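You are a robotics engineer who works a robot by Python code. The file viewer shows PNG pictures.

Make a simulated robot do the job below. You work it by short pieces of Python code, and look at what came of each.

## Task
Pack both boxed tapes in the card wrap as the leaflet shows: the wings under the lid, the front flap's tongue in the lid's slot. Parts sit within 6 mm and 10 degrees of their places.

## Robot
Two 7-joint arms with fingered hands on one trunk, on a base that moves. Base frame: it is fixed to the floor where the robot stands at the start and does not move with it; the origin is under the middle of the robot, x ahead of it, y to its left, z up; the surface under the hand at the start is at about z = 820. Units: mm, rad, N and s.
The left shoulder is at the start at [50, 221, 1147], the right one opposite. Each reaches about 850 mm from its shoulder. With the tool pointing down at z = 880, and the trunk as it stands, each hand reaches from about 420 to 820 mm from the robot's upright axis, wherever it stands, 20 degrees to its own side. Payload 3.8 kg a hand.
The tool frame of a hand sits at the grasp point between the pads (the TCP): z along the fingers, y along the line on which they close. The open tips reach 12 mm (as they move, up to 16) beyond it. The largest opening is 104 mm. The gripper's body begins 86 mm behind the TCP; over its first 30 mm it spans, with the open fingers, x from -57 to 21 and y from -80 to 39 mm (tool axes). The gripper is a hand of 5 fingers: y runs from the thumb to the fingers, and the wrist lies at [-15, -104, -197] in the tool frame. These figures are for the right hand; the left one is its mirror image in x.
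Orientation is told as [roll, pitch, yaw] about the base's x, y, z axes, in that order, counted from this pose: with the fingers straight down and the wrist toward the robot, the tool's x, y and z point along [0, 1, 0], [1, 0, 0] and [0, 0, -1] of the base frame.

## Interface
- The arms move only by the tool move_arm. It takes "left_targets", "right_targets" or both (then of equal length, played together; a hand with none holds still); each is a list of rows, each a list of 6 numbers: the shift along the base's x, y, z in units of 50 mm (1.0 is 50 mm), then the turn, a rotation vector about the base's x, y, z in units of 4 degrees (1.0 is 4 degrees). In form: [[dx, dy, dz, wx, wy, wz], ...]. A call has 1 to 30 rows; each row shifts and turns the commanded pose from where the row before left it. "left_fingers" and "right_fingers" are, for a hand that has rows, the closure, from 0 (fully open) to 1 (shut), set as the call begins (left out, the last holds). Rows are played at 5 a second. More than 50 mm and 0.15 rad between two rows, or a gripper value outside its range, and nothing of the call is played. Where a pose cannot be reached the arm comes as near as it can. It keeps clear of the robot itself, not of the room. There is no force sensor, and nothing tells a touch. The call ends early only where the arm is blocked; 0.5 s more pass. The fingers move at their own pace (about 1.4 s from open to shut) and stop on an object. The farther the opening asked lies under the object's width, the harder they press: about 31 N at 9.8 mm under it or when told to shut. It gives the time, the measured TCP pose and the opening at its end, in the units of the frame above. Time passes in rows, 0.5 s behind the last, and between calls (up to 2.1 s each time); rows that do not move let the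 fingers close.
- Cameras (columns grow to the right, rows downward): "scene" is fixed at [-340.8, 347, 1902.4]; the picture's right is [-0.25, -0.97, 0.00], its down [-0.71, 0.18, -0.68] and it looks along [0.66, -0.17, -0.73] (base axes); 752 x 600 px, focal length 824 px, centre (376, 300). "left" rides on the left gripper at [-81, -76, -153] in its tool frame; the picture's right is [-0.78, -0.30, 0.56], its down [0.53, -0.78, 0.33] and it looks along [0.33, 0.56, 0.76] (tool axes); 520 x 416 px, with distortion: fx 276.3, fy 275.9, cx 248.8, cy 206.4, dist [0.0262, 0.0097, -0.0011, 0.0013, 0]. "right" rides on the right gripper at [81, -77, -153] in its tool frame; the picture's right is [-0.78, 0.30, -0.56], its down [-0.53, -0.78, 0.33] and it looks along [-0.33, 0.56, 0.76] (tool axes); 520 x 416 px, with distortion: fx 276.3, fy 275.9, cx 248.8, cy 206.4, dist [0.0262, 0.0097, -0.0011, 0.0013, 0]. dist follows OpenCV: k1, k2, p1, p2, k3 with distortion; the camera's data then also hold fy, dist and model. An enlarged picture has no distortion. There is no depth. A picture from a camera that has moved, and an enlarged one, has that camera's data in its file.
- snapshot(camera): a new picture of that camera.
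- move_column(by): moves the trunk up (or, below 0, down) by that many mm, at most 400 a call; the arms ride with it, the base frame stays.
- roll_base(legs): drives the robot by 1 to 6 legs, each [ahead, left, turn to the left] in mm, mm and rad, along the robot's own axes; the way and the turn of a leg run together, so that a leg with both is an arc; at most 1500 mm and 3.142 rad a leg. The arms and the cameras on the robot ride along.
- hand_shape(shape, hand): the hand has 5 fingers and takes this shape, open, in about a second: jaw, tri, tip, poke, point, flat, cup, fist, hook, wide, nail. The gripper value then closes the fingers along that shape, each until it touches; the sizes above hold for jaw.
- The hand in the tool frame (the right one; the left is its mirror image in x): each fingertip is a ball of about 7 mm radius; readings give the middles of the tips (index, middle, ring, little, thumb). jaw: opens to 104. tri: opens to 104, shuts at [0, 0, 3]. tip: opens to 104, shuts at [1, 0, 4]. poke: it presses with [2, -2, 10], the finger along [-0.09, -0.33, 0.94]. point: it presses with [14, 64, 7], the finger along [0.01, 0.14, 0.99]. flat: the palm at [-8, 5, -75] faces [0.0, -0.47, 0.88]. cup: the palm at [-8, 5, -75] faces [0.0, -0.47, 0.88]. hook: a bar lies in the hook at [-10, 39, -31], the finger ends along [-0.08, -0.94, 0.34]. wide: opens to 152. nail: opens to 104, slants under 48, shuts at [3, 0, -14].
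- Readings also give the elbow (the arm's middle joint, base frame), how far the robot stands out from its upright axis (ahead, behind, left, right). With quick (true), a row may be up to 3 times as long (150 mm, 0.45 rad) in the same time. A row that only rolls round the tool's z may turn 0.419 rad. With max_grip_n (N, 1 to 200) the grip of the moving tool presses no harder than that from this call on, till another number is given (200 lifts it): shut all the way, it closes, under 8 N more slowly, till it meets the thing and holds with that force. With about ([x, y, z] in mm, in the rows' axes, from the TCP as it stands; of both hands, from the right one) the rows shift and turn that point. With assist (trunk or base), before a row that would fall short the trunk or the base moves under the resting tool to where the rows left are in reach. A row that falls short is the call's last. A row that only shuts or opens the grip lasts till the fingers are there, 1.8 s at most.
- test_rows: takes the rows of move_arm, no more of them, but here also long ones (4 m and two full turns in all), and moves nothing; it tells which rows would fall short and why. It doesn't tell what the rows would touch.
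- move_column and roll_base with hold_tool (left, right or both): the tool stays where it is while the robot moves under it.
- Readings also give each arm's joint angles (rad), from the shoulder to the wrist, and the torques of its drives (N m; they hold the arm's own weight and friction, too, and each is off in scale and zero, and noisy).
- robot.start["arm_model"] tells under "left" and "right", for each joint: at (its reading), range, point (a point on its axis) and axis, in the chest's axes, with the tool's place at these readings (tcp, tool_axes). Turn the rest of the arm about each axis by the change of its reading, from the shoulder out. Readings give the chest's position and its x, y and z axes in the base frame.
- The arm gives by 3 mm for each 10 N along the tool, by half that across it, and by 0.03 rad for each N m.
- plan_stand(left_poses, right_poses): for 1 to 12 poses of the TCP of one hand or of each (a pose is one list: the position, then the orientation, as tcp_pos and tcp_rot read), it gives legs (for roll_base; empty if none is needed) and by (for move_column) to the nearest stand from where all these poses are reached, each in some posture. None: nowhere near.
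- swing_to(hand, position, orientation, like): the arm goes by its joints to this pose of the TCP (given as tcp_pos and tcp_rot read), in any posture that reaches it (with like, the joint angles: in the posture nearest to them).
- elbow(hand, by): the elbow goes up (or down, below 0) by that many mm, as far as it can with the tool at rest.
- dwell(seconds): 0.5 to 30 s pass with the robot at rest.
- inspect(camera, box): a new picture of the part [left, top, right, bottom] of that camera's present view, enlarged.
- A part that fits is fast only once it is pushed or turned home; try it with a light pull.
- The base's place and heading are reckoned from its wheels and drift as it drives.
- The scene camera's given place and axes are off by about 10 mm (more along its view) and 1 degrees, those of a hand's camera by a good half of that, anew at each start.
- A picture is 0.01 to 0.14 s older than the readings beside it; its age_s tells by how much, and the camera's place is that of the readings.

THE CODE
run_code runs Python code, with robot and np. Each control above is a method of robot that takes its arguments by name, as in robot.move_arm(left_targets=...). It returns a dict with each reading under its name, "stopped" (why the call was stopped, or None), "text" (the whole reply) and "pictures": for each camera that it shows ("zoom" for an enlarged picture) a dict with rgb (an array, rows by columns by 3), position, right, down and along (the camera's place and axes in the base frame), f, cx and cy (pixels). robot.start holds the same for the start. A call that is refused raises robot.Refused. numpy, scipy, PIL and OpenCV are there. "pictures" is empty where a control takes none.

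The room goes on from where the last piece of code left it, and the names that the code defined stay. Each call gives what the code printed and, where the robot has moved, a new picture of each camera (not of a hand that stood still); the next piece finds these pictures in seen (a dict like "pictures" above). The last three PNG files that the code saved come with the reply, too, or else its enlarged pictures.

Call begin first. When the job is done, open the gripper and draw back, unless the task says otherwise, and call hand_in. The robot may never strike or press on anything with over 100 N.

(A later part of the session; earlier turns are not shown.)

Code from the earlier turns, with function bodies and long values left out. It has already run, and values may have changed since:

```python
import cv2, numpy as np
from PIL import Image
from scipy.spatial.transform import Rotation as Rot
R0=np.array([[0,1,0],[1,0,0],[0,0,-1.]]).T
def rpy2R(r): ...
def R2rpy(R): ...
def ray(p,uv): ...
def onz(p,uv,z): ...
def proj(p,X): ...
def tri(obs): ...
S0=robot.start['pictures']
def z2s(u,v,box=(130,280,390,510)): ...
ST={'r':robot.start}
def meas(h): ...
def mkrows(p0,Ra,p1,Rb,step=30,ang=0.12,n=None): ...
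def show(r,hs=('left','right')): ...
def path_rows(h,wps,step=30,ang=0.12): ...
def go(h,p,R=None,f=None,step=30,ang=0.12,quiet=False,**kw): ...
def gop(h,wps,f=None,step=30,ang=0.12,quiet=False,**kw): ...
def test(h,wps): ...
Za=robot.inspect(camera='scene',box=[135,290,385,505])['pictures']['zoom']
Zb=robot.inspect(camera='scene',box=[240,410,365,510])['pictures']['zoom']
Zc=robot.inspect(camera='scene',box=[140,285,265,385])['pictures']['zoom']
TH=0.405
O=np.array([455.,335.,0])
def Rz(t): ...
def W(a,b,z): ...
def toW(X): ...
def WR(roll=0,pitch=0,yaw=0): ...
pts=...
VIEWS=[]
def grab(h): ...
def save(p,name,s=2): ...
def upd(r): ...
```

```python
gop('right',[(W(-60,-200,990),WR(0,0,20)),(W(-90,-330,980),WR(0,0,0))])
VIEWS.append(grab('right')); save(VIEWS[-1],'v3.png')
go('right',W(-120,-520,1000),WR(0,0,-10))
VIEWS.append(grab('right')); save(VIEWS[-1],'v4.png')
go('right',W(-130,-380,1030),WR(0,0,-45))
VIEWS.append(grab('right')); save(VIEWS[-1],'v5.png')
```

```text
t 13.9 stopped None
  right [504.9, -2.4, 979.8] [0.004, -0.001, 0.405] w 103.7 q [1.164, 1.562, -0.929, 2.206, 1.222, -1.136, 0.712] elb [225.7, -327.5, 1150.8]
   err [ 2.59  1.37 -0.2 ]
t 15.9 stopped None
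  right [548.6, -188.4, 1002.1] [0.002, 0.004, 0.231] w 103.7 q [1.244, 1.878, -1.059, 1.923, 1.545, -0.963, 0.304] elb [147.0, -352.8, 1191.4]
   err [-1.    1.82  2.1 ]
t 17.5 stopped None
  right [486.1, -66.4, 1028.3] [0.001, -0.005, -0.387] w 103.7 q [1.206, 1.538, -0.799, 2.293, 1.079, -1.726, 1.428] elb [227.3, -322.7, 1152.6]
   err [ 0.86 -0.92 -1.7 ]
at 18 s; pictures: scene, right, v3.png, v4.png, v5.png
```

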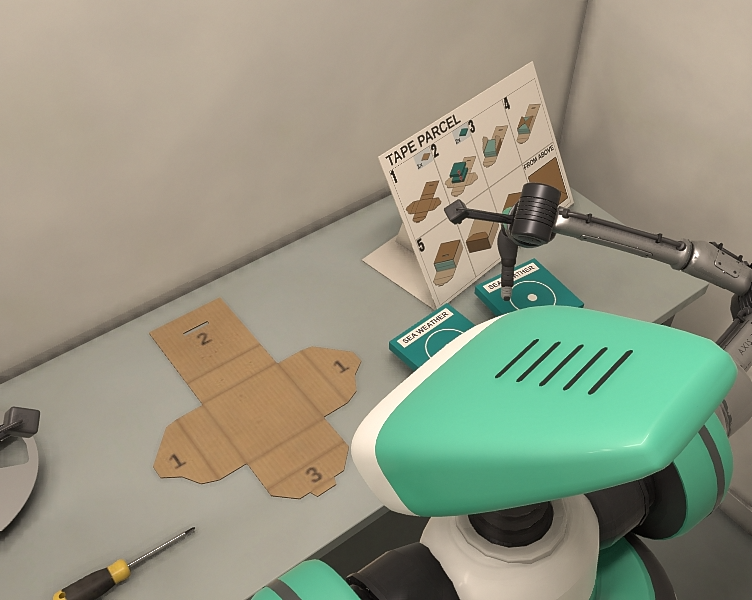

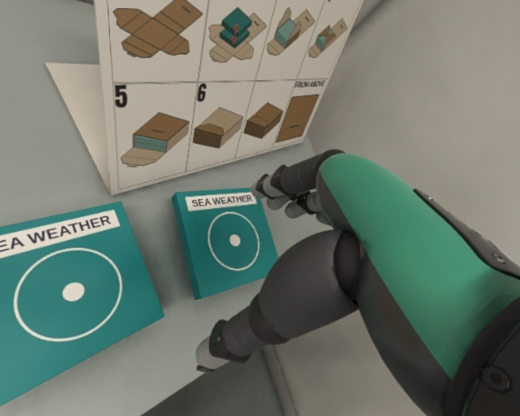

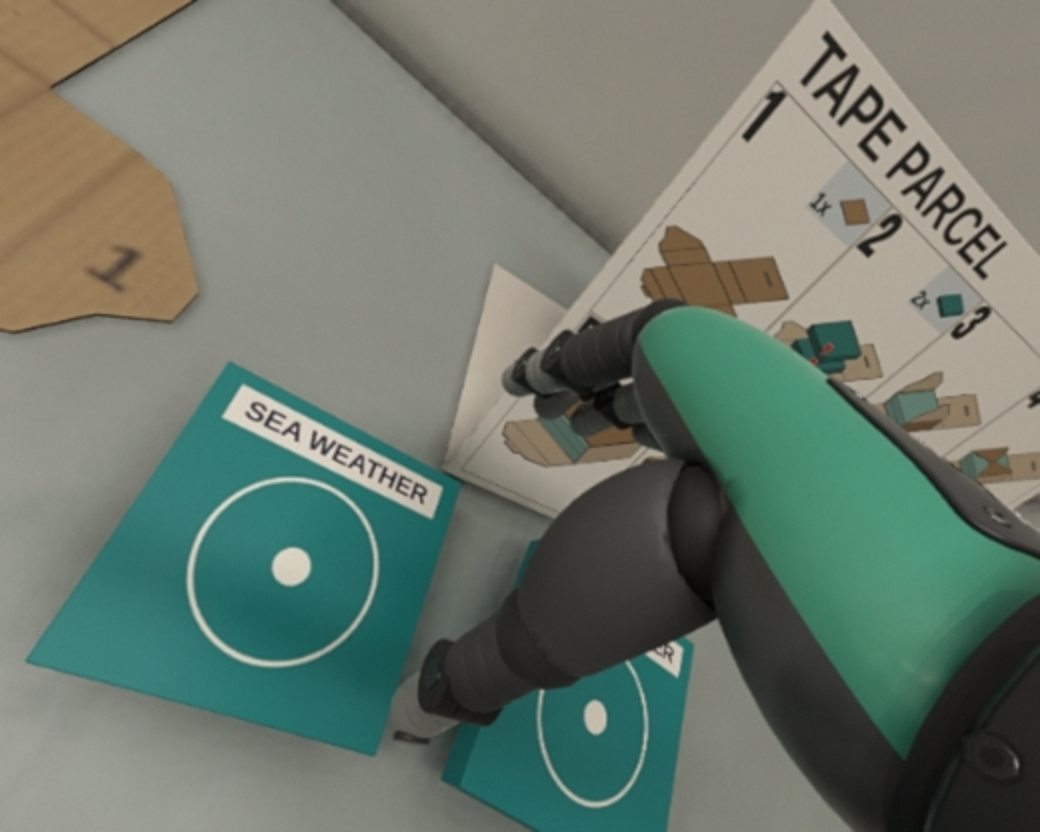

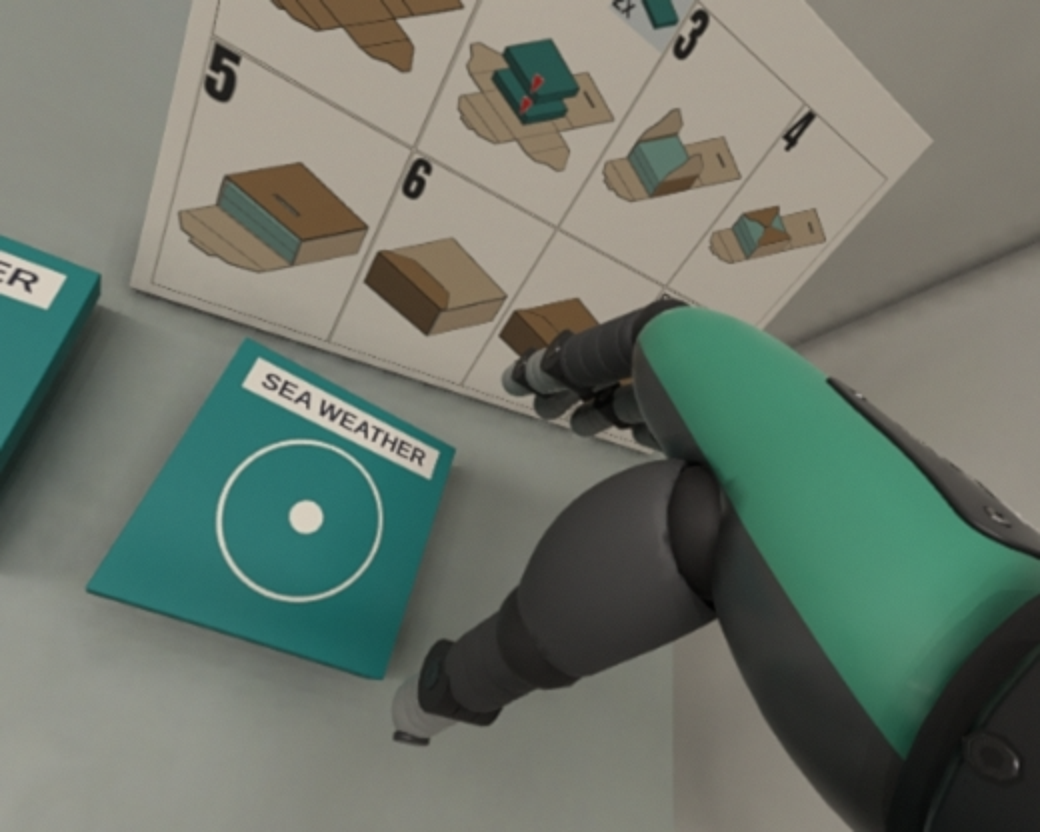

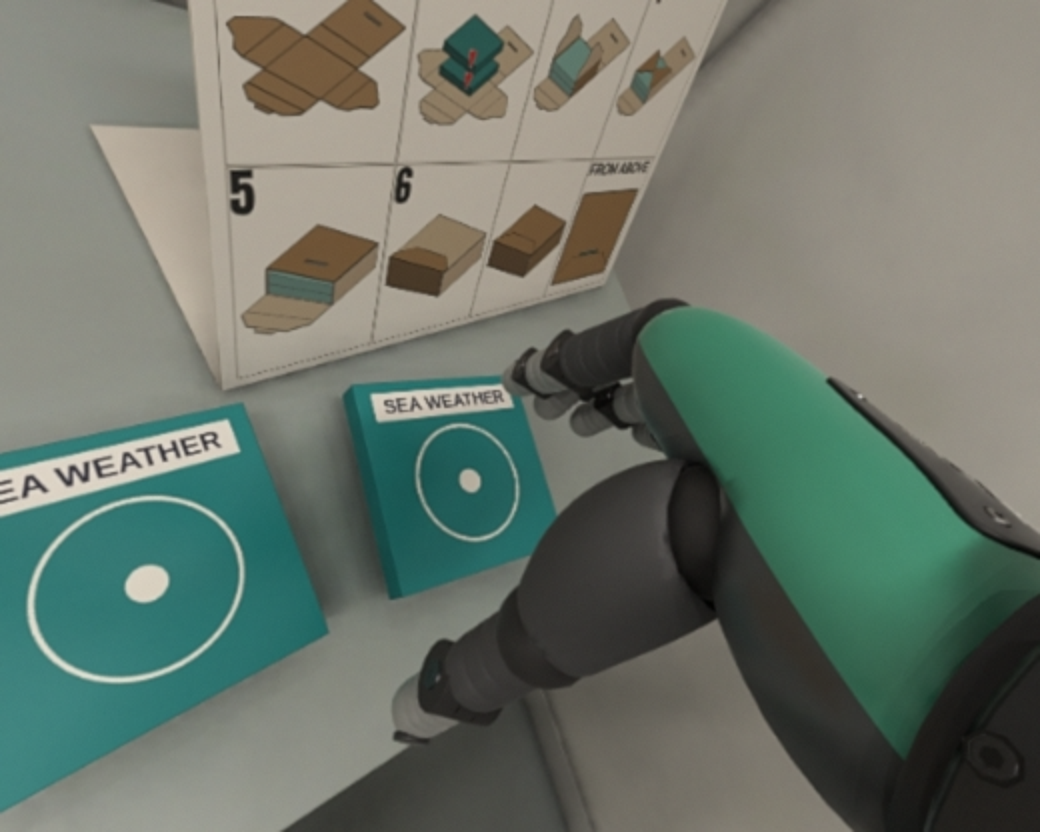

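```python
gop('left',[(W(-80,250,1080),WR(0,0,0)),(W(-50,80,1020),WR(0,0,0))])
VIEWS.append(grab('left')); save(VIEWS[-1],'v6.png')
go('left',W(70,50,940),WR(0,0,-10))
VIEWS.append(grab('left')); save(VIEWS[-1],'v7.png')
go('left',W(-40,130,930),WR(0,0,-45))
VIEWS.append(grab('left')); save(VIEWS[-1],'v8.png')
```

```text
t 20.7 stopped None
  left [375.4, 388.5, 1019.9] [-0.001, -0.001, 0.407] w 103.7 q [1.255, 0.593, -0.873, 2.066, 0.761, -1.85, 1.035] elb [75.4, 565.2, 1053.4]
   err [-2.12 -0.33 -0.1 ]
t 22.2 stopped None
  left [502.1, 407.1, 938.6] [-0.001, 0.006, 0.229] w 103.7 q [1.264, 0.422, -0.99, 1.524, 0.7, -1.415, 0.7] elb [112.7, 528.7, 1041.4]
   err [ 2.46 -1.44 -1.4 ]
t 24.1 stopped None
  left [368.0, 439.1, 929.5] [0.002, -0.005, -0.381] w 103.7 q [1.019, 0.915, -0.808, 1.965, 1.211, -1.227, 0.065] elb [-24.4, 600.1, 1036.2]
   err [ 0.99  0.38 -0.5 ]
at 24 s; pictures: scene, left, v6.png, v7.png, v8.png
```

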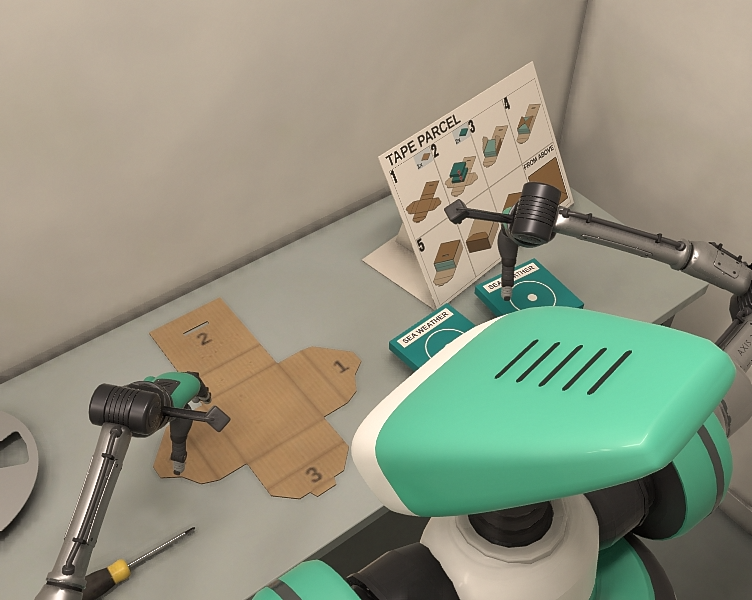

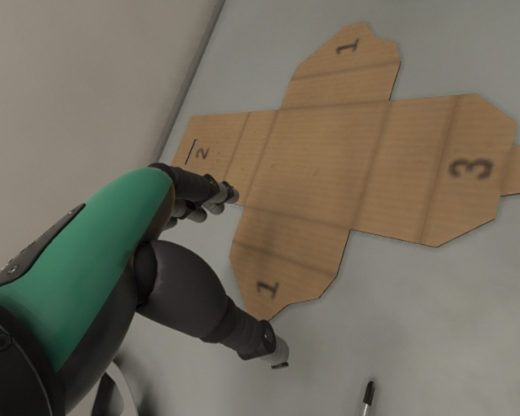

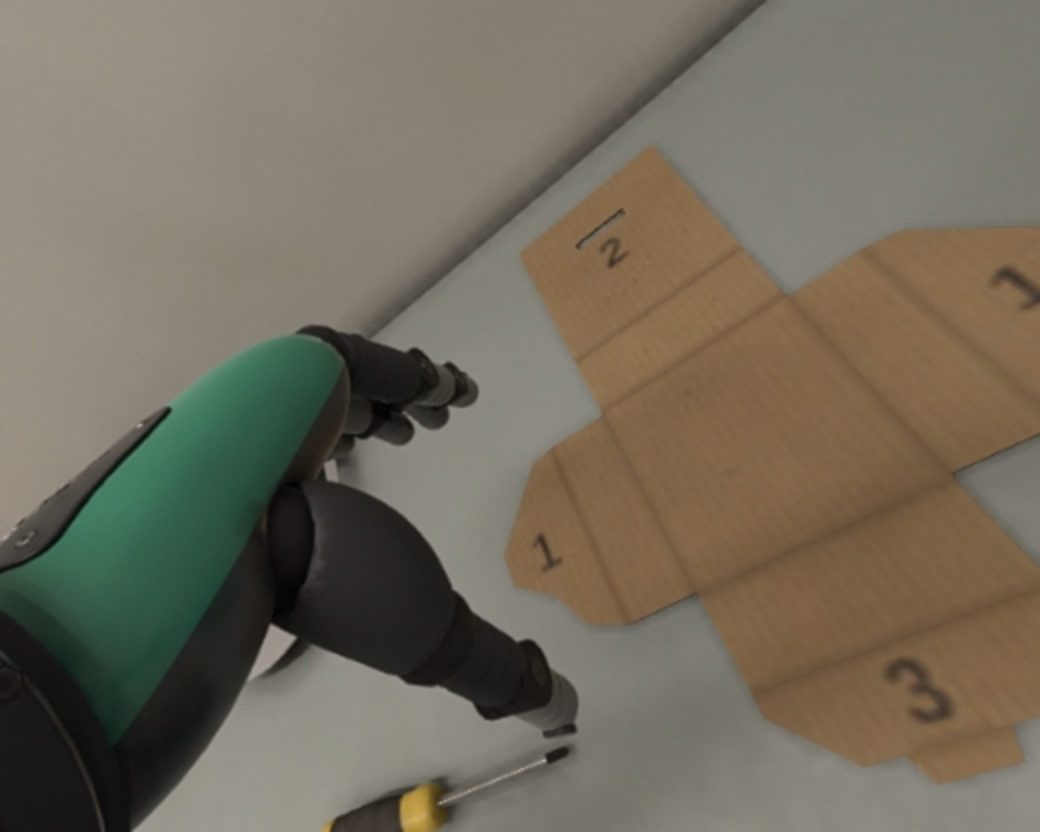

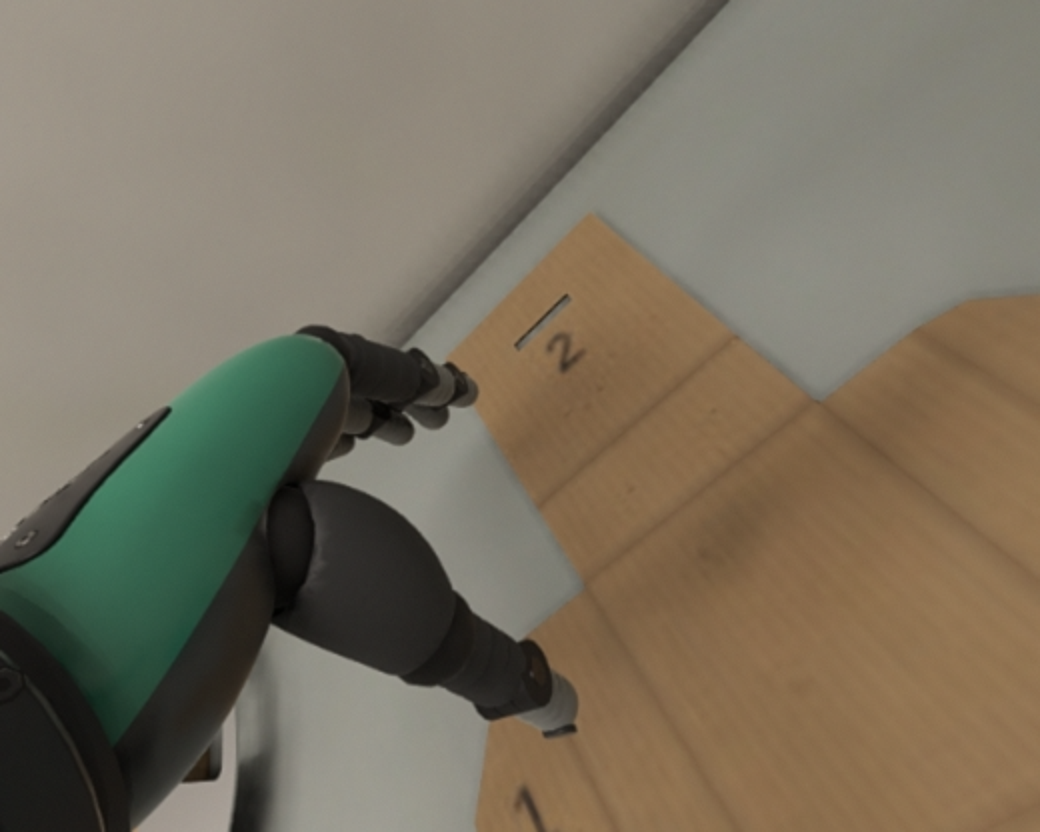

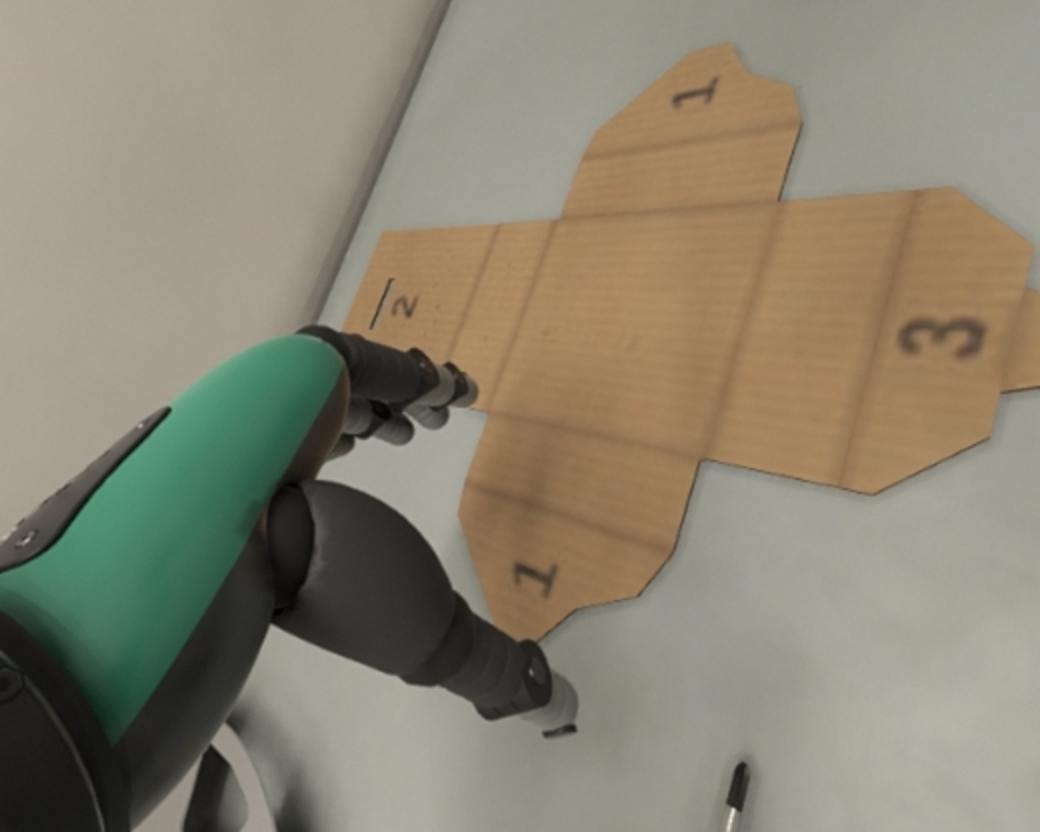

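```python
from scipy.optimize import least_squares
OB={0:dict(bFL=(232,297),bFR=(413,417),bNR=(326,595),bNL=(75,476),lidL=(360,149),lidR=(490,257),slotFL=(389,212),slotFR=(436,246),wL_a=(124,235),f_a=(263,716),f_b=(166,765),t_a=(125,757),t_b=(98,781),t_c=(15,762),t_d=(24,723),wR_f=(391,624),wR_e=(432,624),wR_d=(466,596),wR_a=(480,465),wR_b=(509,561)),
1:dict(bFL=(191,390),bFR=(432,581),lidL=(414,202),slotFL=(441,284),slotFR=(494,335)),
2:dict(bFL=(388,197),bFR=(481,402),bNR=(250,472),bNL=(140,191),lidL=(582,201),wL_a=(344,103),wL_b=(229,16),wL_c=(184,6),wL_d=(167,39),wL_e=(112,59),wL_f=(105,102),f_a=(53,530),wR_f=(291,573),wR_e=(331,614),wR_d=(401,621),wR_a=(518,506),slotFL=(577,251),slotFR=(600,302)),
3:dict(bFR=(51,88),wR_a=(170,180),wR_b=(199,294),wR_c=(172,321),wR_d=(97,314),wR_e=(14,332),A_FL=(230,361),A_FR=(460,482),A_NR=(375,756),A_NL=(26,660),A_c=(291.5,566.5),B_c=(595,717),B_FR=(693,643),B_NL=(458,786),L_bl=(443,467),L_foot=(496,264)),
4:dict(A_FR=(101,274),B_FL=(246,338),B_FR=(456,449),B_NR=(383,677),B_NL=(87,589),B_c=(306,517),L_bl=(131,287),L_tr=(933,141)),
5:dict(A_FR=(244,403),A_NR=(328,632),A_c=(147,583.5),B_FL=(354,385),B_NL=(401,596),B_c=(469.5,481),L_bl=(224,389),L_foot=(90,125),L_br=(604,284),B_NLb=(390,598),B_FLb=(344,397)),
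6:dict(bFL=(603,415),bFR=(790,294),bNR=(953,473),bNL=(697,593),lidL=(520,256),lidR=(652,146),slotFL=(576,245),slotFR=(623,209),wR_a=(904,230),wL_a=(534,464),wL_b=(505,555),wL_c=(514,586),wL_d=(554,594),wL_e=(590,625),wL_f=(630,623),f_d=(764,716),f_c=(865,767),t_d=(909,756),t_c=(940,784),t_b=(1024,763),t_a=(1016,726),sd=(568,749)),
7:dict(bFL=(584,588),bFR=(821,401),lidR=(592,212),slotFL=(515,345),slotFR=(568,294),wR_a=(966,299)),
8:dict(bFL=(488,411),bFR=(562,218),bNR=(780,201),bNL=(701,459),lidR=(382,232),wR_a=(595,132),wR_b=(689,53),wR_c=(730,42),wR_d=(745,69),wR_e=(794,86),wR_f=(801,123),f_a=(950,186),f_b=(1033,243),t_a=(1027,288),t_d=(1000,392),f_c=(990,437),f_d=(874,494),wL_f=(674,552),wL_e=(640,595),wL_d=(577,608),wL_a=(459,513),slotFL=(370,329),slotFR=(390,279),sd=(743,761))}
obs=[]
for i,d in OB.items():
    for n,uv in d.items():
        if n in('B_NLb','B_FLb','L_br'): continue
        obs.append((VIEWS[i],VIEWS[i]['hand'],n,np.array(uv)/2))
names=sorted({o[2] for o in obs})
for n,uv in pts.items():
    if n in names: obs.append((Za,'scene',n,np.array(uv,float)))
for n,uv in dict(A_FL=(389,343),A_FR=(449,305),A_NL=(446,392),A_c=(450,348),B_FL=(476,288),B_FR=(534,259),B_c=(531.5,297.5),L_tr=(533,61),L_foot=(362,259),sd=(195,528)).items():
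    obs.append((S0['scene'],'scene',n,np.array(uv,float)+.5))
CAL={k:np.zeros(6) for k in('left','right','scene')}
def cor(p,cam,c=None):
    c=CAL[cam] if c is None else c
    M=np.stack([p['right'],p['down'],p['along']],1).astype(float)
    U,_,Vt=np.linalg.svd(M);M=U@Vt
    q=dict(p); q['position']=np.array(p['position'])+M@c[:3]
    M2=M@Rot.from_rotvec(c[3:]).as_matrix()
    q['right'],q['down'],q['along']=M2.T
    return q
X0=np.array([tri([(o[0],o[3]) for o in obs if o[2]==n])[0] for n in names])
nv=len(VIEWS)
vid={id(v):i for i,v in enumerate(VIEWS)}
def res(x):
    c={'left':x[:6],'right':x[6:12],'scene':x[12:18]}; dv=x[18:18+6*nv].reshape(-1,6); X=x[18+6*nv:].reshape(-1,3); out=[]
    cache={}
    for p,cam,n,uv in obs:
        if id(p) not in cache: cache[id(p)]=cor(p,cam,c[cam]+(dv[vid[id(p)]] if id(p) in vid else 0))
        s=1.2 if p is Za else 0.6
        out+=list((proj(cache[id(p)],X[names.index(n)])[0]-uv)/s)
    for k,s in(('left',.6),('right',.6),('scene',2)):
        out+=list(c[k][:3]/(6*s))+list(c[k][3:]/(0.012*s))
    out+=list((dv/np.array([.4,.4,.4,.0012,.0012,.0012])).ravel())
    return np.array(out)
sol=least_squares(res,np.r_[np.zeros(18+6*nv),X0.ravel()],x_scale='jac',loss='soft_l1',max_nfev=15)
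x=sol.x; CAL={'left':x[:6],'right':x[6:12],'scene':x[12:18]}
for k in CAL: print(k,CAL[k][:3],np.degrees(CAL[k][3:]))
print('rms',np.sqrt(np.mean(res(x)**2)))
P={n:X for n,X in zip(names,x[18+6*nv:].reshape(-1,3))}
for n in names: print(n,toW(P[n]))
for h,i in(('right',0),('left',6)):
    p,R=VIEWS[i]['tool']; ft=np.array(ST['r'][h+'_fingertips'])
    print(h,2*proj(cor(VIEWS[i],h),p+ft@R.T))
```

```text
left [ 3.38  0.51 -2.44] [-0.    0.28  0.41]
right [-0.08  0.13  0.96] [ 0.01  0.02 -0.18]
scene [-1.55 -2.85 -2.94] [ 0.14 -0.08  0.01]
rms 1.5427204638523557
A_FL [ -32.94 -227.81  858.14]
A_FR [ -25.77 -361.42  865.45]
A_NL [-169.55 -236.86  854.8 ]
A_NR [-159.84 -371.75  863.42]
A_c [-103.97 -301.58  853.36]
B_FL [ -24.46 -428.71  863.8 ]
B_FR [ -34.24 -565.19  860.42]
B_NL [-158.49 -416.36  864.18]
B_NR [-182.2  -415.44 1178.93]
B_c [-105.52 -488.96  864.26]
L_bl [   0.22 -365.14  819.92]
L_foot [ 183.02 -335.04  823.95]
L_tr [ 182.79 -734.78 1087.4 ]
bFL [ 71.48  72.28 817.46]
bFR [ 72.52 -72.27 815.52]
bNL [-66.29  73.05 815.91]
bNR [-65.56 -72.06 813.38]
f_a [-134.54  -71.6   812.94]
f_b [-164.77  -39.98  814.4 ]
f_c [-162.25   40.44  816.04]
f_d [-134.09   72.12  813.76]
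lidL [259.96  71.14 820.5 ]
lidR [254.37 -68.09 825.35]
sd [-113.36  188.87  817.12]
slotFL [225.3   23.95 818.36]
slotFR [225.13 -23.13 818.59]
t_a [-166.    -21.54  813.86]
t_b [-177.48  -15.9   813.67]
t_c [-177.57   17.36  815.37]
t_d [-165.48   22.61  813.64]
wL_a [ 66.91 138.87 818.54]
wL_b [ 13.72 188.29 818.75]
wL_c [ -9.7  188.42 818.46]
wL_d [-28.14 161.4  819.45]
wL_e [-56.31 144.58 818.26]
wL_f [-66.07 120.12 817.  ]
wR_a [  69.49 -139.43  813.79]
wR_b [  14.96 -189.59  812.66]
wR_c [  -8.91 -188.81  813.65]
wR_d [ -26.7  -162.68  815.53]
wR_e [ -55.07 -144.82  814.  ]
wR_f [ -63.96 -121.32  810.66]
right [[523.34 372.44]
 [555.53 395.33]
 [593.57 415.96]
 [654.84 424.52]
 [428.11 696.47]]
left [[460.06 383.43]
 [430.23 403.07]
 [395.15 423.11]
 [332.78 432.95]
 [552.14 698.77]]
at 24 s; pictures: none, as the robot has not moved
```

```python
obs=[o for o in obs if o[2]!='B_NR']
names=sorted({o[2] for o in obs})
flat=[i for i,n in enumerate(names) if n[0] in 'bflstw' and n!='sd']
tops=[i for i,n in enumerate(names) if n[:2] in('A_','B_')]
def res(x):
    c={'left':x[:6],'right':x[6:12],'scene':x[12:18]}; dv=x[20:20+6*nv].reshape(-1,6); X=x[20+6*nv:].reshape(-1,3); out=[]
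    cache={}
    for p,cam,n,uv in obs:
        if id(p) not in cache: cache[id(p)]=cor(p,cam,c[cam]+(dv[vid[id(p)]] if id(p) in vid else 0))
        s=1.2 if p is Za else 0.6
        out+=list((proj(cache[id(p)],X[names.index(n)])[0]-uv)/s)
    for k,s in(('left',.6),('right',.6),('scene',2)):
        out+=list(c[k][:3]/(6*s))+list(c[k][3:]/(0.012*s))
    out+=list((dv/np.array([.8,.8,.8,.003,.003,.003])).ravel())
    out+=list((X[flat,2]-x[18])/0.5)+list((X[tops,2]-x[19])/0.3)
    return np.array(out)
X0=np.array([P[n] for n in names])
sol=least_squares(res,np.r_[np.zeros(18),820,860,np.zeros(6*nv),X0.ravel()],method='lm',max_nfev=4000)
x=sol.x; CAL={'left':x[:6],'right':x[6:12],'scene':x[12:18]}
for k in CAL: print(k,CAL[k][:3],np.degrees(CAL[k][3:]))
rr=res(x);print('rms',np.sqrt(np.mean(rr**2)),x[18:20])
for i,o in enumerate(obs):
    if np.linalg.norm(rr[2*i:2*i+2])>2.5: print('big',vid.get(id(o[0])),o[2],rr[2*i:2*i+2])
dv=x[20:20+6*nv].reshape(-1,6); print(dv*np.array([1,1,1,1000,1000,1000]))
P={n:X for n,X in zip(names,x[20+6*nv:].reshape(-1,3))}
for n in names: print(n,toW(P[n]))
for h,i in(('right',0),('left',6)):
    p,R=VIEWS[i]['tool']; ft=np.array(ST['r'][h+'_fingertips'])
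    print(h,2*proj(cor(VIEWS[i],h),p+ft@R.T))
```

```text
left [ 5.46 -2.94 -5.53] [-0.05  0.11  0.37]
right [1.46 1.31 4.05] [ 0.1   0.04 -0.24]
scene [-4.09 -2.06 -3.48] [ 0.39  0.04 -0.59]
rms 0.7355606582161547 [818.1  863.04]
big 0 wR_b [ 1.41 -2.22]
big 8 wR_b [ 2.6  -0.83]
big None A_FR [-3.33 -2.22]
[[-0.73 -0.66 -0.    2.65 -0.71  1.09]
 [-0.25  0.09 -0.4   0.71 -0.84  0.1 ]
 [ 1.1  -0.08  0.99 -0.47  2.39 -1.9 ]
 [ 0.06  0.49 -0.73 -1.52 -0.6   2.07]
 [-0.02  0.36  0.33 -1.91  1.33 -0.62]
 [-0.09 -0.13  0.01  0.86 -1.46 -1.44]
 [ 0.44  0.59  0.04 -1.41  0.5   0.22]
 [ 0.    0.15  0.09 -0.72 -0.97 -0.03]
 [-0.17 -0.89 -0.4   1.98  0.81  0.92]]
A_FL [ -33.75 -230.05  863.  ]
A_FR [ -24.81 -364.41  863.08]
A_NL [-168.05 -239.32  863.01]
A_NR [-158.71 -373.67  863.05]
A_c [-104.58 -302.33  863.09]
B_FL [ -24.26 -431.37  863.06]
B_FR [ -34.57 -565.05  863.02]
B_NL [-157.5  -419.33  862.92]
B_c [-104.21 -491.71  863.16]
L_bl [   1.59 -368.07  817.5 ]
L_foot [ 188.38 -338.4   819.69]
L_tr [ 214.97 -763.51 1079.32]
bFL [ 72.04  68.96 818.35]
bFR [ 72.37 -75.55 818.09]
bNL [-66.02  68.84 817.82]
bNR [-65.67 -75.12 818.19]
f_a [-134.23  -74.47  818.12]
f_b [-164.34  -43.7   818.4 ]
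f_c [-164.78   37.15  818.16]
f_d [-134.62   68.03  818.05]
lidL [263.99  68.74 817.95]
lidR [265.16 -73.32 818.04]
sd [-114.34  184.19  819.96]
slotFL [227.51  21.14 818.09]
slotFR [227.67 -26.01 818.2 ]
t_a [-165.61  -25.24  818.28]
t_b [-176.87  -19.88  818.03]
t_c [-177.34   13.08  818.22]
t_d [-165.14   18.57  817.9 ]
wL_a [ 67.94 135.6  818.09]
wL_b [ 14.58 185.16 818.05]
wL_c [ -9.01 185.14 818.  ]
wL_d [-27.07 158.04 818.4 ]
wL_e [-55.62 140.79 818.11]
wL_f [-65.53 115.92 817.8 ]
wR_a [  68.59 -141.95  818.08]
wR_b [  14.73 -191.91  817.78]
wR_c [  -8.71 -191.41  818.11]
wR_d [ -26.19 -165.33  818.52]
wR_e [ -54.61 -147.79  818.15]
wR_f [ -64.53 -122.98  817.8 ]
right [[519.56 369.69]
 [552.3  393.05]
 [590.88 414.05]
 [652.88 422.64]
 [420.36 699.04]]
left [[457.08 391.83]
 [427.79 410.92]
 [393.24 430.55]
 [331.62 440.63]
 [545.32 704.78]]
at 24 s; pictures: none, as the robot has not moved
```

```python
r=robot.inspect(camera='scene',box=[380,250,520,370])
v=cor(VIEWS[5],'right')
for n,uvb in(('B_NL',(390,598)),('B_FL',(344,397))):
    for dz in (15,20,22,25,45): print(n,dz,2*proj(v,P[n]-[0,0,dz])[0],uvb)
go('left',W(-40,130,1000),WR(0,0,-45))
test('right',[(W(-200,-200,960),WR(0,0,-30))])
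go('right',W(-200,-230,960),WR(0,-15,-30))
p=grab('right');save(p,'a.png')
```

```text
B_NL 15 [390.96 598.24] (390, 598)
B_NL 20 [387.58 598.92] (390, 598)
B_NL 22 [386.26 599.18] (390, 598)
B_NL 25 [384.29 599.58] (390, 598)
B_NL 45 [371.79 602.1 ] (390, 598)
B_FL 15 [343.69 393.7 ] (344, 397)
B_FL 20 [341.07 396.41] (344, 397)
B_FL 22 [340.04 397.48] (344, 397)
B_FL 25 [338.51 399.07] (344, 397)
B_FL 45 [328.73 409.17] (344, 397)
t 25.0 stopped None
  left [366.9, 438.0, 1001.2] [0.002, -0.005, -0.38] w 103.7 q [1.164, 0.888, -0.771, 1.958, 1.302, -1.368, 0.101] elb [-1.6, 603.9, 1062.6]
   err [-0.11 -0.72  1.2 ]
right hand would fall short: row 1 (row 1: joint 4 at its end (1 is at the shoulder); short by 104.0 mm and 0.14 rad; the last pose is in reach with the trunk moved by 100.0 mm; with assist the robot looks for a place from which the rows are in reach)
right fingertips at the last pose, as now bent (base frame): [[406.0, 71.0, 957.0], [405.0, 54.0, 956.0], [403.0, 37.0, 960.0], [399.0, 22.0, 979.0], [289.0, 79.0, 959.0]]
t 26.2 stopped None
  right [443.8, -30.2, 1005.1] [0.006, -0.089, -0.291] w 103.7 q [1.154, 1.534, -0.833, 2.51, 0.967, -1.719, 1.562] elb [228.5, -322.3, 1148.4]
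   err [ 82.  -75.   45.1]
at 26 s; pictures: scene, right, left, a.png
```

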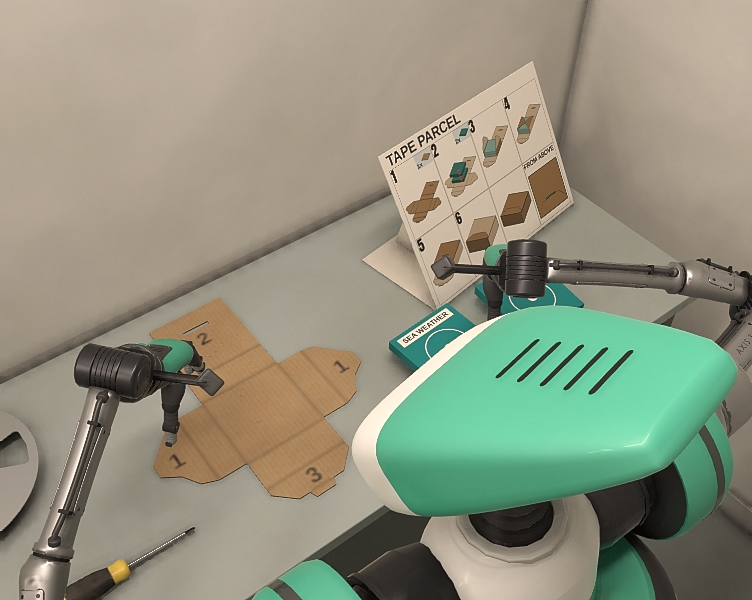

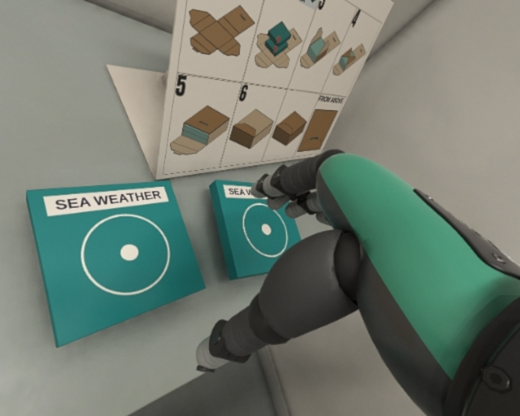

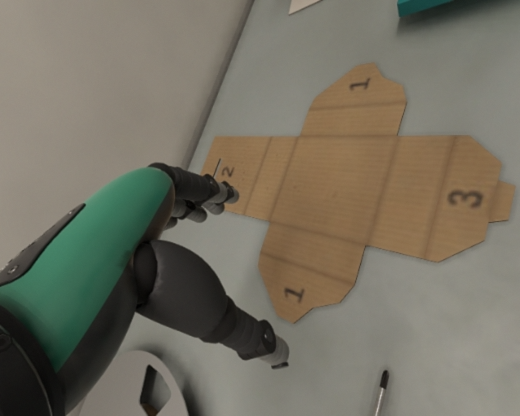

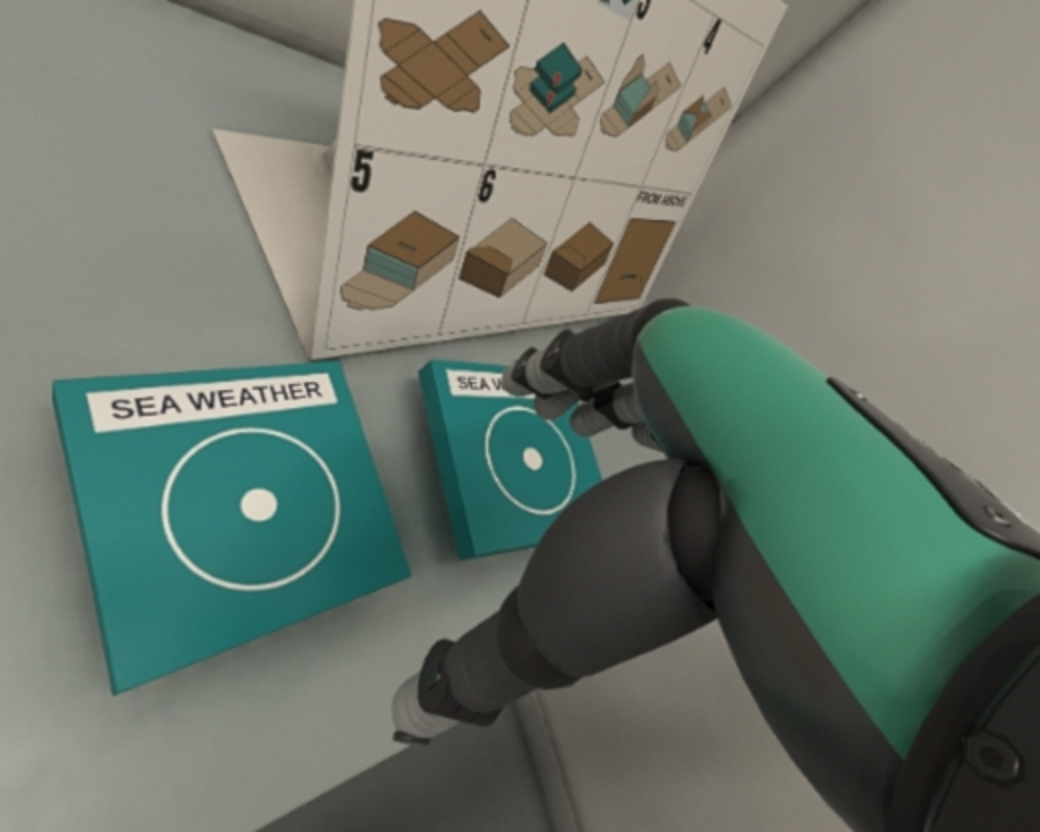

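```python
def ortho(p,cam,z,a0,a1,b0,b1,s=3,grid=20,raw=False):
    q=p if raw else cor(p,cam)
    A,B=np.meshgrid(np.arange(a1,a0,-1/s)-.5/s,np.arange(b1,b0,-1/s)-.5/s,indexing='ij')
    X=O+np.stack([A,B,np.full_like(A,z)],-1).reshape(-1,3)@Rz(TH).T
    uv=proj(q,X).reshape(*A.shape,2).astype(np.float32)-0.5
    im=cv2.remap(p['rgb'],uv[...,0],uv[...,1],cv2.INTER_CUBIC)
    im=np.ascontiguousarray(im)
    if grid:
        for a in range(int(np.ceil(a0/grid))*grid,int(a1)+1,grid):
            y=int((a1-a)*s); cv2.line(im,(0,y),(12,y),(255,255,0),1); cv2.putText(im,str(a),(14,y+4),0,.4,(255,255,0),1)
        for b in range(int(np.ceil(b0/grid))*grid,int(b1)+1,grid):
            x=int((b1-b)*s); cv2.line(im,(x,0),(x,12),(255,255,0),1); cv2.putText(im,str(b),(x-12,24),0,.35,(255,255,0),1)
    return im
im=ortho(Za,'scene',818.1,-200,280,-210,210,s=2.2); Image.fromarray(im).save('o.png')
from scipy.ndimage import gaussian_filter1d as g1
def prof(p,cam,axis,lo,hi,c0,c1):
    if axis=='a': im=ortho(p,cam,818.1,lo,hi,c0,c1,s=4,grid=0).astype(float).mean(2).mean(1)
    else: im=ortho(p,cam,818.1,c0,c1,lo,hi,s=4,grid=0).astype(float).mean(2).mean(0)
    t=np.arange(hi,lo,-.25)-.125; d=g1(im,4)-g1(im,30)
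    return [(round(t[i],1),round(d[i],1)) for i in range(1,len(t)-1) if d[i]<d[i-1] and d[i]<d[i+1] and d[i]<-2]
for p,c in((Za,'scene'),(VIEWS[0],'right'),(VIEWS[6],'left'),(VIEWS[8],'left')):
    print('a',prof(p,c,'a',-132,200,-60,-30)); print('b',prof(p,c,'b',-135,130,25,55))
Image.fromarray(ortho(Zb,'scene',818.1,-190,-110,-60,60,s=7,grid=10)).save('o2.png')
Image.fromarray(ortho(Zc,'scene',818.1,200,280,-60,60,s=7,grid=10)).save('o3.png')
```

```text
a [(np.float64(125.4), np.float64(-11.3)), (np.float64(74.1), np.float64(-10.3)), (np.float64(-67.4), np.float64(-7.9)), (np.float64(-122.6), np.float64(-9.1))]
b [(np.float64(116.6), np.float64(-10.5)), (np.float64(68.6), np.float64(-7.5)), (np.float64(-74.4), np.float64(-9.7)), (np.float64(-121.9), np.float64(-8.5))]
a [(np.float64(123.9), np.float64(-9.1)), (np.float64(72.4), np.float64(-7.7)), (np.float64(-68.9), np.float64(-7.2)), (np.float64(-124.1), np.float64(-7.7))]
b [(np.float64(114.4), np.float64(-9.6)), (np.float64(66.6), np.float64(-6.9)), (np.float64(-75.9), np.float64(-7.5)), (np.float64(-123.1), np.float64(-6.8))]
a [(np.float64(127.6), np.float64(-8.2)), (np.float64(75.9), np.float64(-7.9)), (np.float64(-66.4), np.float64(-6.9)), (np.float64(-121.9), np.float64(-7.1))]
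b [(np.float64(117.1), np.float64(-7.6)), (np.float64(69.1), np.float64(-5.4)), (np.float64(-74.1), np.float64(-7.4)), (np.float64(-121.9), np.float64(-6.4))]
a [(np.float64(125.1), np.float64(-9.7)), (np.float64(73.9), np.float64(-8.8)), (np.float64(-67.6), np.float64(-7.4)), (np.float64(-122.9), np.float64(-8.7))]
b [(np.float64(118.4), np.float64(-8.1)), (np.float64(70.1), np.float64(-6.4)), (np.float64(-72.4), np.float64(-8.8)), (np.float64(-119.6), np.float64(-7.6))]
at 26 s; pictures: o.png, o2.png, o3.png
```

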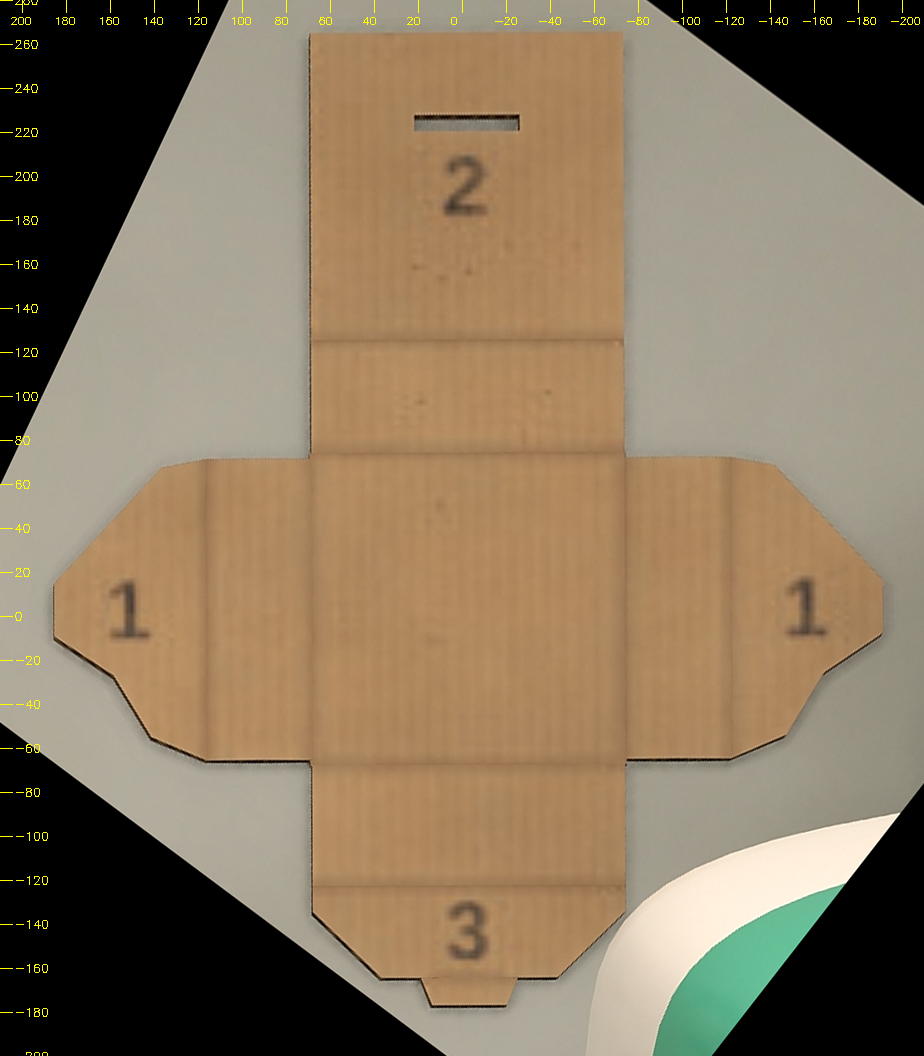

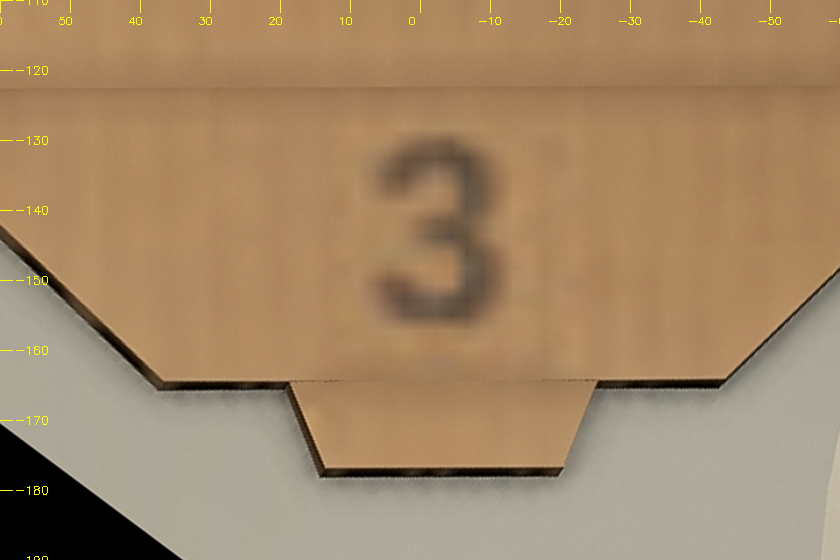

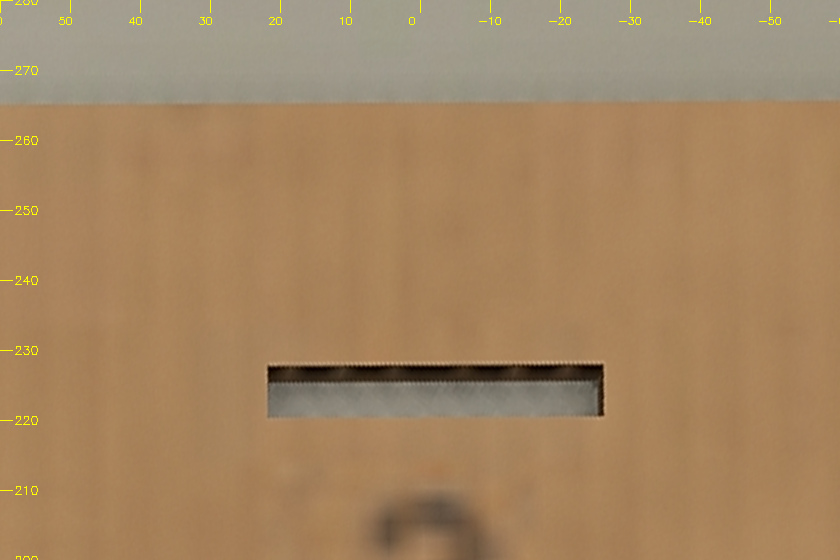

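```python
def hold(h,f=None,n=1,**kw):
    a={h+'_targets':[[0]*6]*n}
    if f is not None: a[h+'_fingers']=f
    return upd(robot.move_arm(**a,**kw))
def go(h,p,R=None,f=None,step=30,ang=0.12,quiet=False,**kw):
    return gop(h,[(p,R)],f,step,ang,quiet,**kw)
def gop(h,wps,f=None,step=30,ang=0.12,quiet=False,check=True,**kw):
    rows=path_rows(h,wps,step,ang)
    for i in range(0,len(rows),30):
        a={h+'_targets':rows[i:i+30]}
        if check and 'assist' not in kw:
            t=robot.test_rows(**a)['text']
            if 'every row is in reach' not in t: raise RuntimeError(t)
        if f is not None: a[h+'_fingers']=f
        r=upd(robot.move_arm(**a,**kw))
        if r['stopped']: break
    if not quiet or r['stopped']:
        print('t',r['time_s'],'stopped',r['stopped'],h,'W',toW(meas(h)[0]),'err',toW(meas(h)[0])-toW(wps[-1][0]),'w',r[h+'_gripper_width'],'q',r[h+'_joint angles'])
    return r
go('right',W(-96,-302,1000),WR(0,0,4))
r=upd(robot.hand_shape(shape='wide',hand='right')); print(r['right_gripper_width'],r['right_fingertips'])
for f in(0.1,0.2,0.3,0):
    r=hold('right',f); print(f,r['right_gripper_width'],r['right_fingertips'])
r=upd(robot.hand_shape(shape='nail',hand='left')); print(r['left_gripper_width'],r['left_fingertips'])
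for f in(0.3,0.5,0.6,0.7,0.8,0.9,1,0.6):
    r=hold('left',f); print(f,r['left_gripper_width'],r['left_fingertips'])
r=robot.inspect(camera='left',box=[180,180,340,330])
r=robot.inspect(camera='scene',box=[120,340,245,460])
```

```text
t 28.0 stopped None right W [ -95.82 -298.38  999.6 ] err [ 0.18  3.62 -0.4 ] w 103.7 q [1.129, 1.506, -0.812, 2.255, 1.251, -1.227, 0.707]
150.7 [[6.1, 81.8, -14.3], [-11.0, 83.1, -11.3], [-28.0, 81.5, -14.7], [-44.1, 72.1, -32.2], [0.6, -84.5, -15.3]]
0.1 136.2 [[5.3, 74.0, -7.3], [-10.1, 76.0, -7.0], [-27.8, 76.2, -10.5], [-43.6, 71.4, -31.0], [0.4, -74.8, -7.9]]
0.2 122.8 [[6.3, 67.0, -2.1], [-10.5, 67.8, -0.6], [-27.9, 68.7, -5.1], [-42.7, 65.0, -24.4], [0.1, -68.2, -4.6]]
0.3 94.7 [[5.8, 57.7, 3.2], [-11.3, 58.5, 4.2], [-27.0, 61.6, -1.8], [-42.8, 57.9, -20.3], [0.5, -55.9, 2.1]]
0 151.5 [[6.3, 83.1, -13.6], [-10.3, 84.1, -13.8], [-28.1, 84.1, -16.4], [-46.3, 78.4, -38.3], [-0.1, -83.2, -14.7]]
97.9 [[0.1, 56.9, 2.3], [8.4, -3.1, -42.2], [25.2, -8.3, -49.7], [36.5, -10.5, -56.3], [-0.3, -58.5, 2.4]]
0.3 75.7 [[-0.1, 43.0, 3.5], [9.2, -3.3, -47.3], [24.7, -6.9, -55.0], [36.0, -7.8, -62.4], [-0.7, -44.9, 2.4]]
0.5 41.9 [[-1.5, 23.9, -11.9], [9.3, -4.6, -50.0], [24.7, -6.8, -58.7], [36.2, -6.5, -65.0], [-0.9, -25.7, -9.7]]
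0.6 41.8 [[-2.2, 27.7, -14.5], [9.3, -4.2, -46.8], [25.9, -6.7, -55.4], [36.2, -9.3, -61.8], [-0.6, -28.0, -15.7]]
0.7 30.1 [[-1.4, 21.7, -14.6], [9.3, -4.2, -46.8], [25.9, -6.7, -55.4], [36.3, -8.8, -62.1], [-2.4, -21.7, -15.6]]
0.8 19.9 [[-2.7, 17.0, -14.9], [9.3, -4.2, -46.8], [25.9, -6.7, -55.4], [36.3, -8.1, -61.8], [-2.0, -18.1, -15.2]]
0.9 10.8 [[-2.9, 12.0, -13.8], [9.3, -4.2, -46.8], [25.9, -6.7, -55.4], [36.8, -8.0, -62.8], [-1.7, -13.3, -14.5]]
1 0.1 [[-4.5, 4.0, -14.3], [9.2, -4.6, -47.9], [25.9, -6.7, -55.4], [36.8, -8.1, -61.6], [-1.9, -6.5, -13.9]]
0.6 42.2 [[-0.4, 28.2, -13.8], [7.6, -3.9, -48.0], [25.9, -6.7, -55.4], [36.8, -8.1, -61.6], [-1.3, -29.1, -14.5]]
at 45 s; pictures: scene, right, left, 068_zoom.png, 069_zoom.png
```

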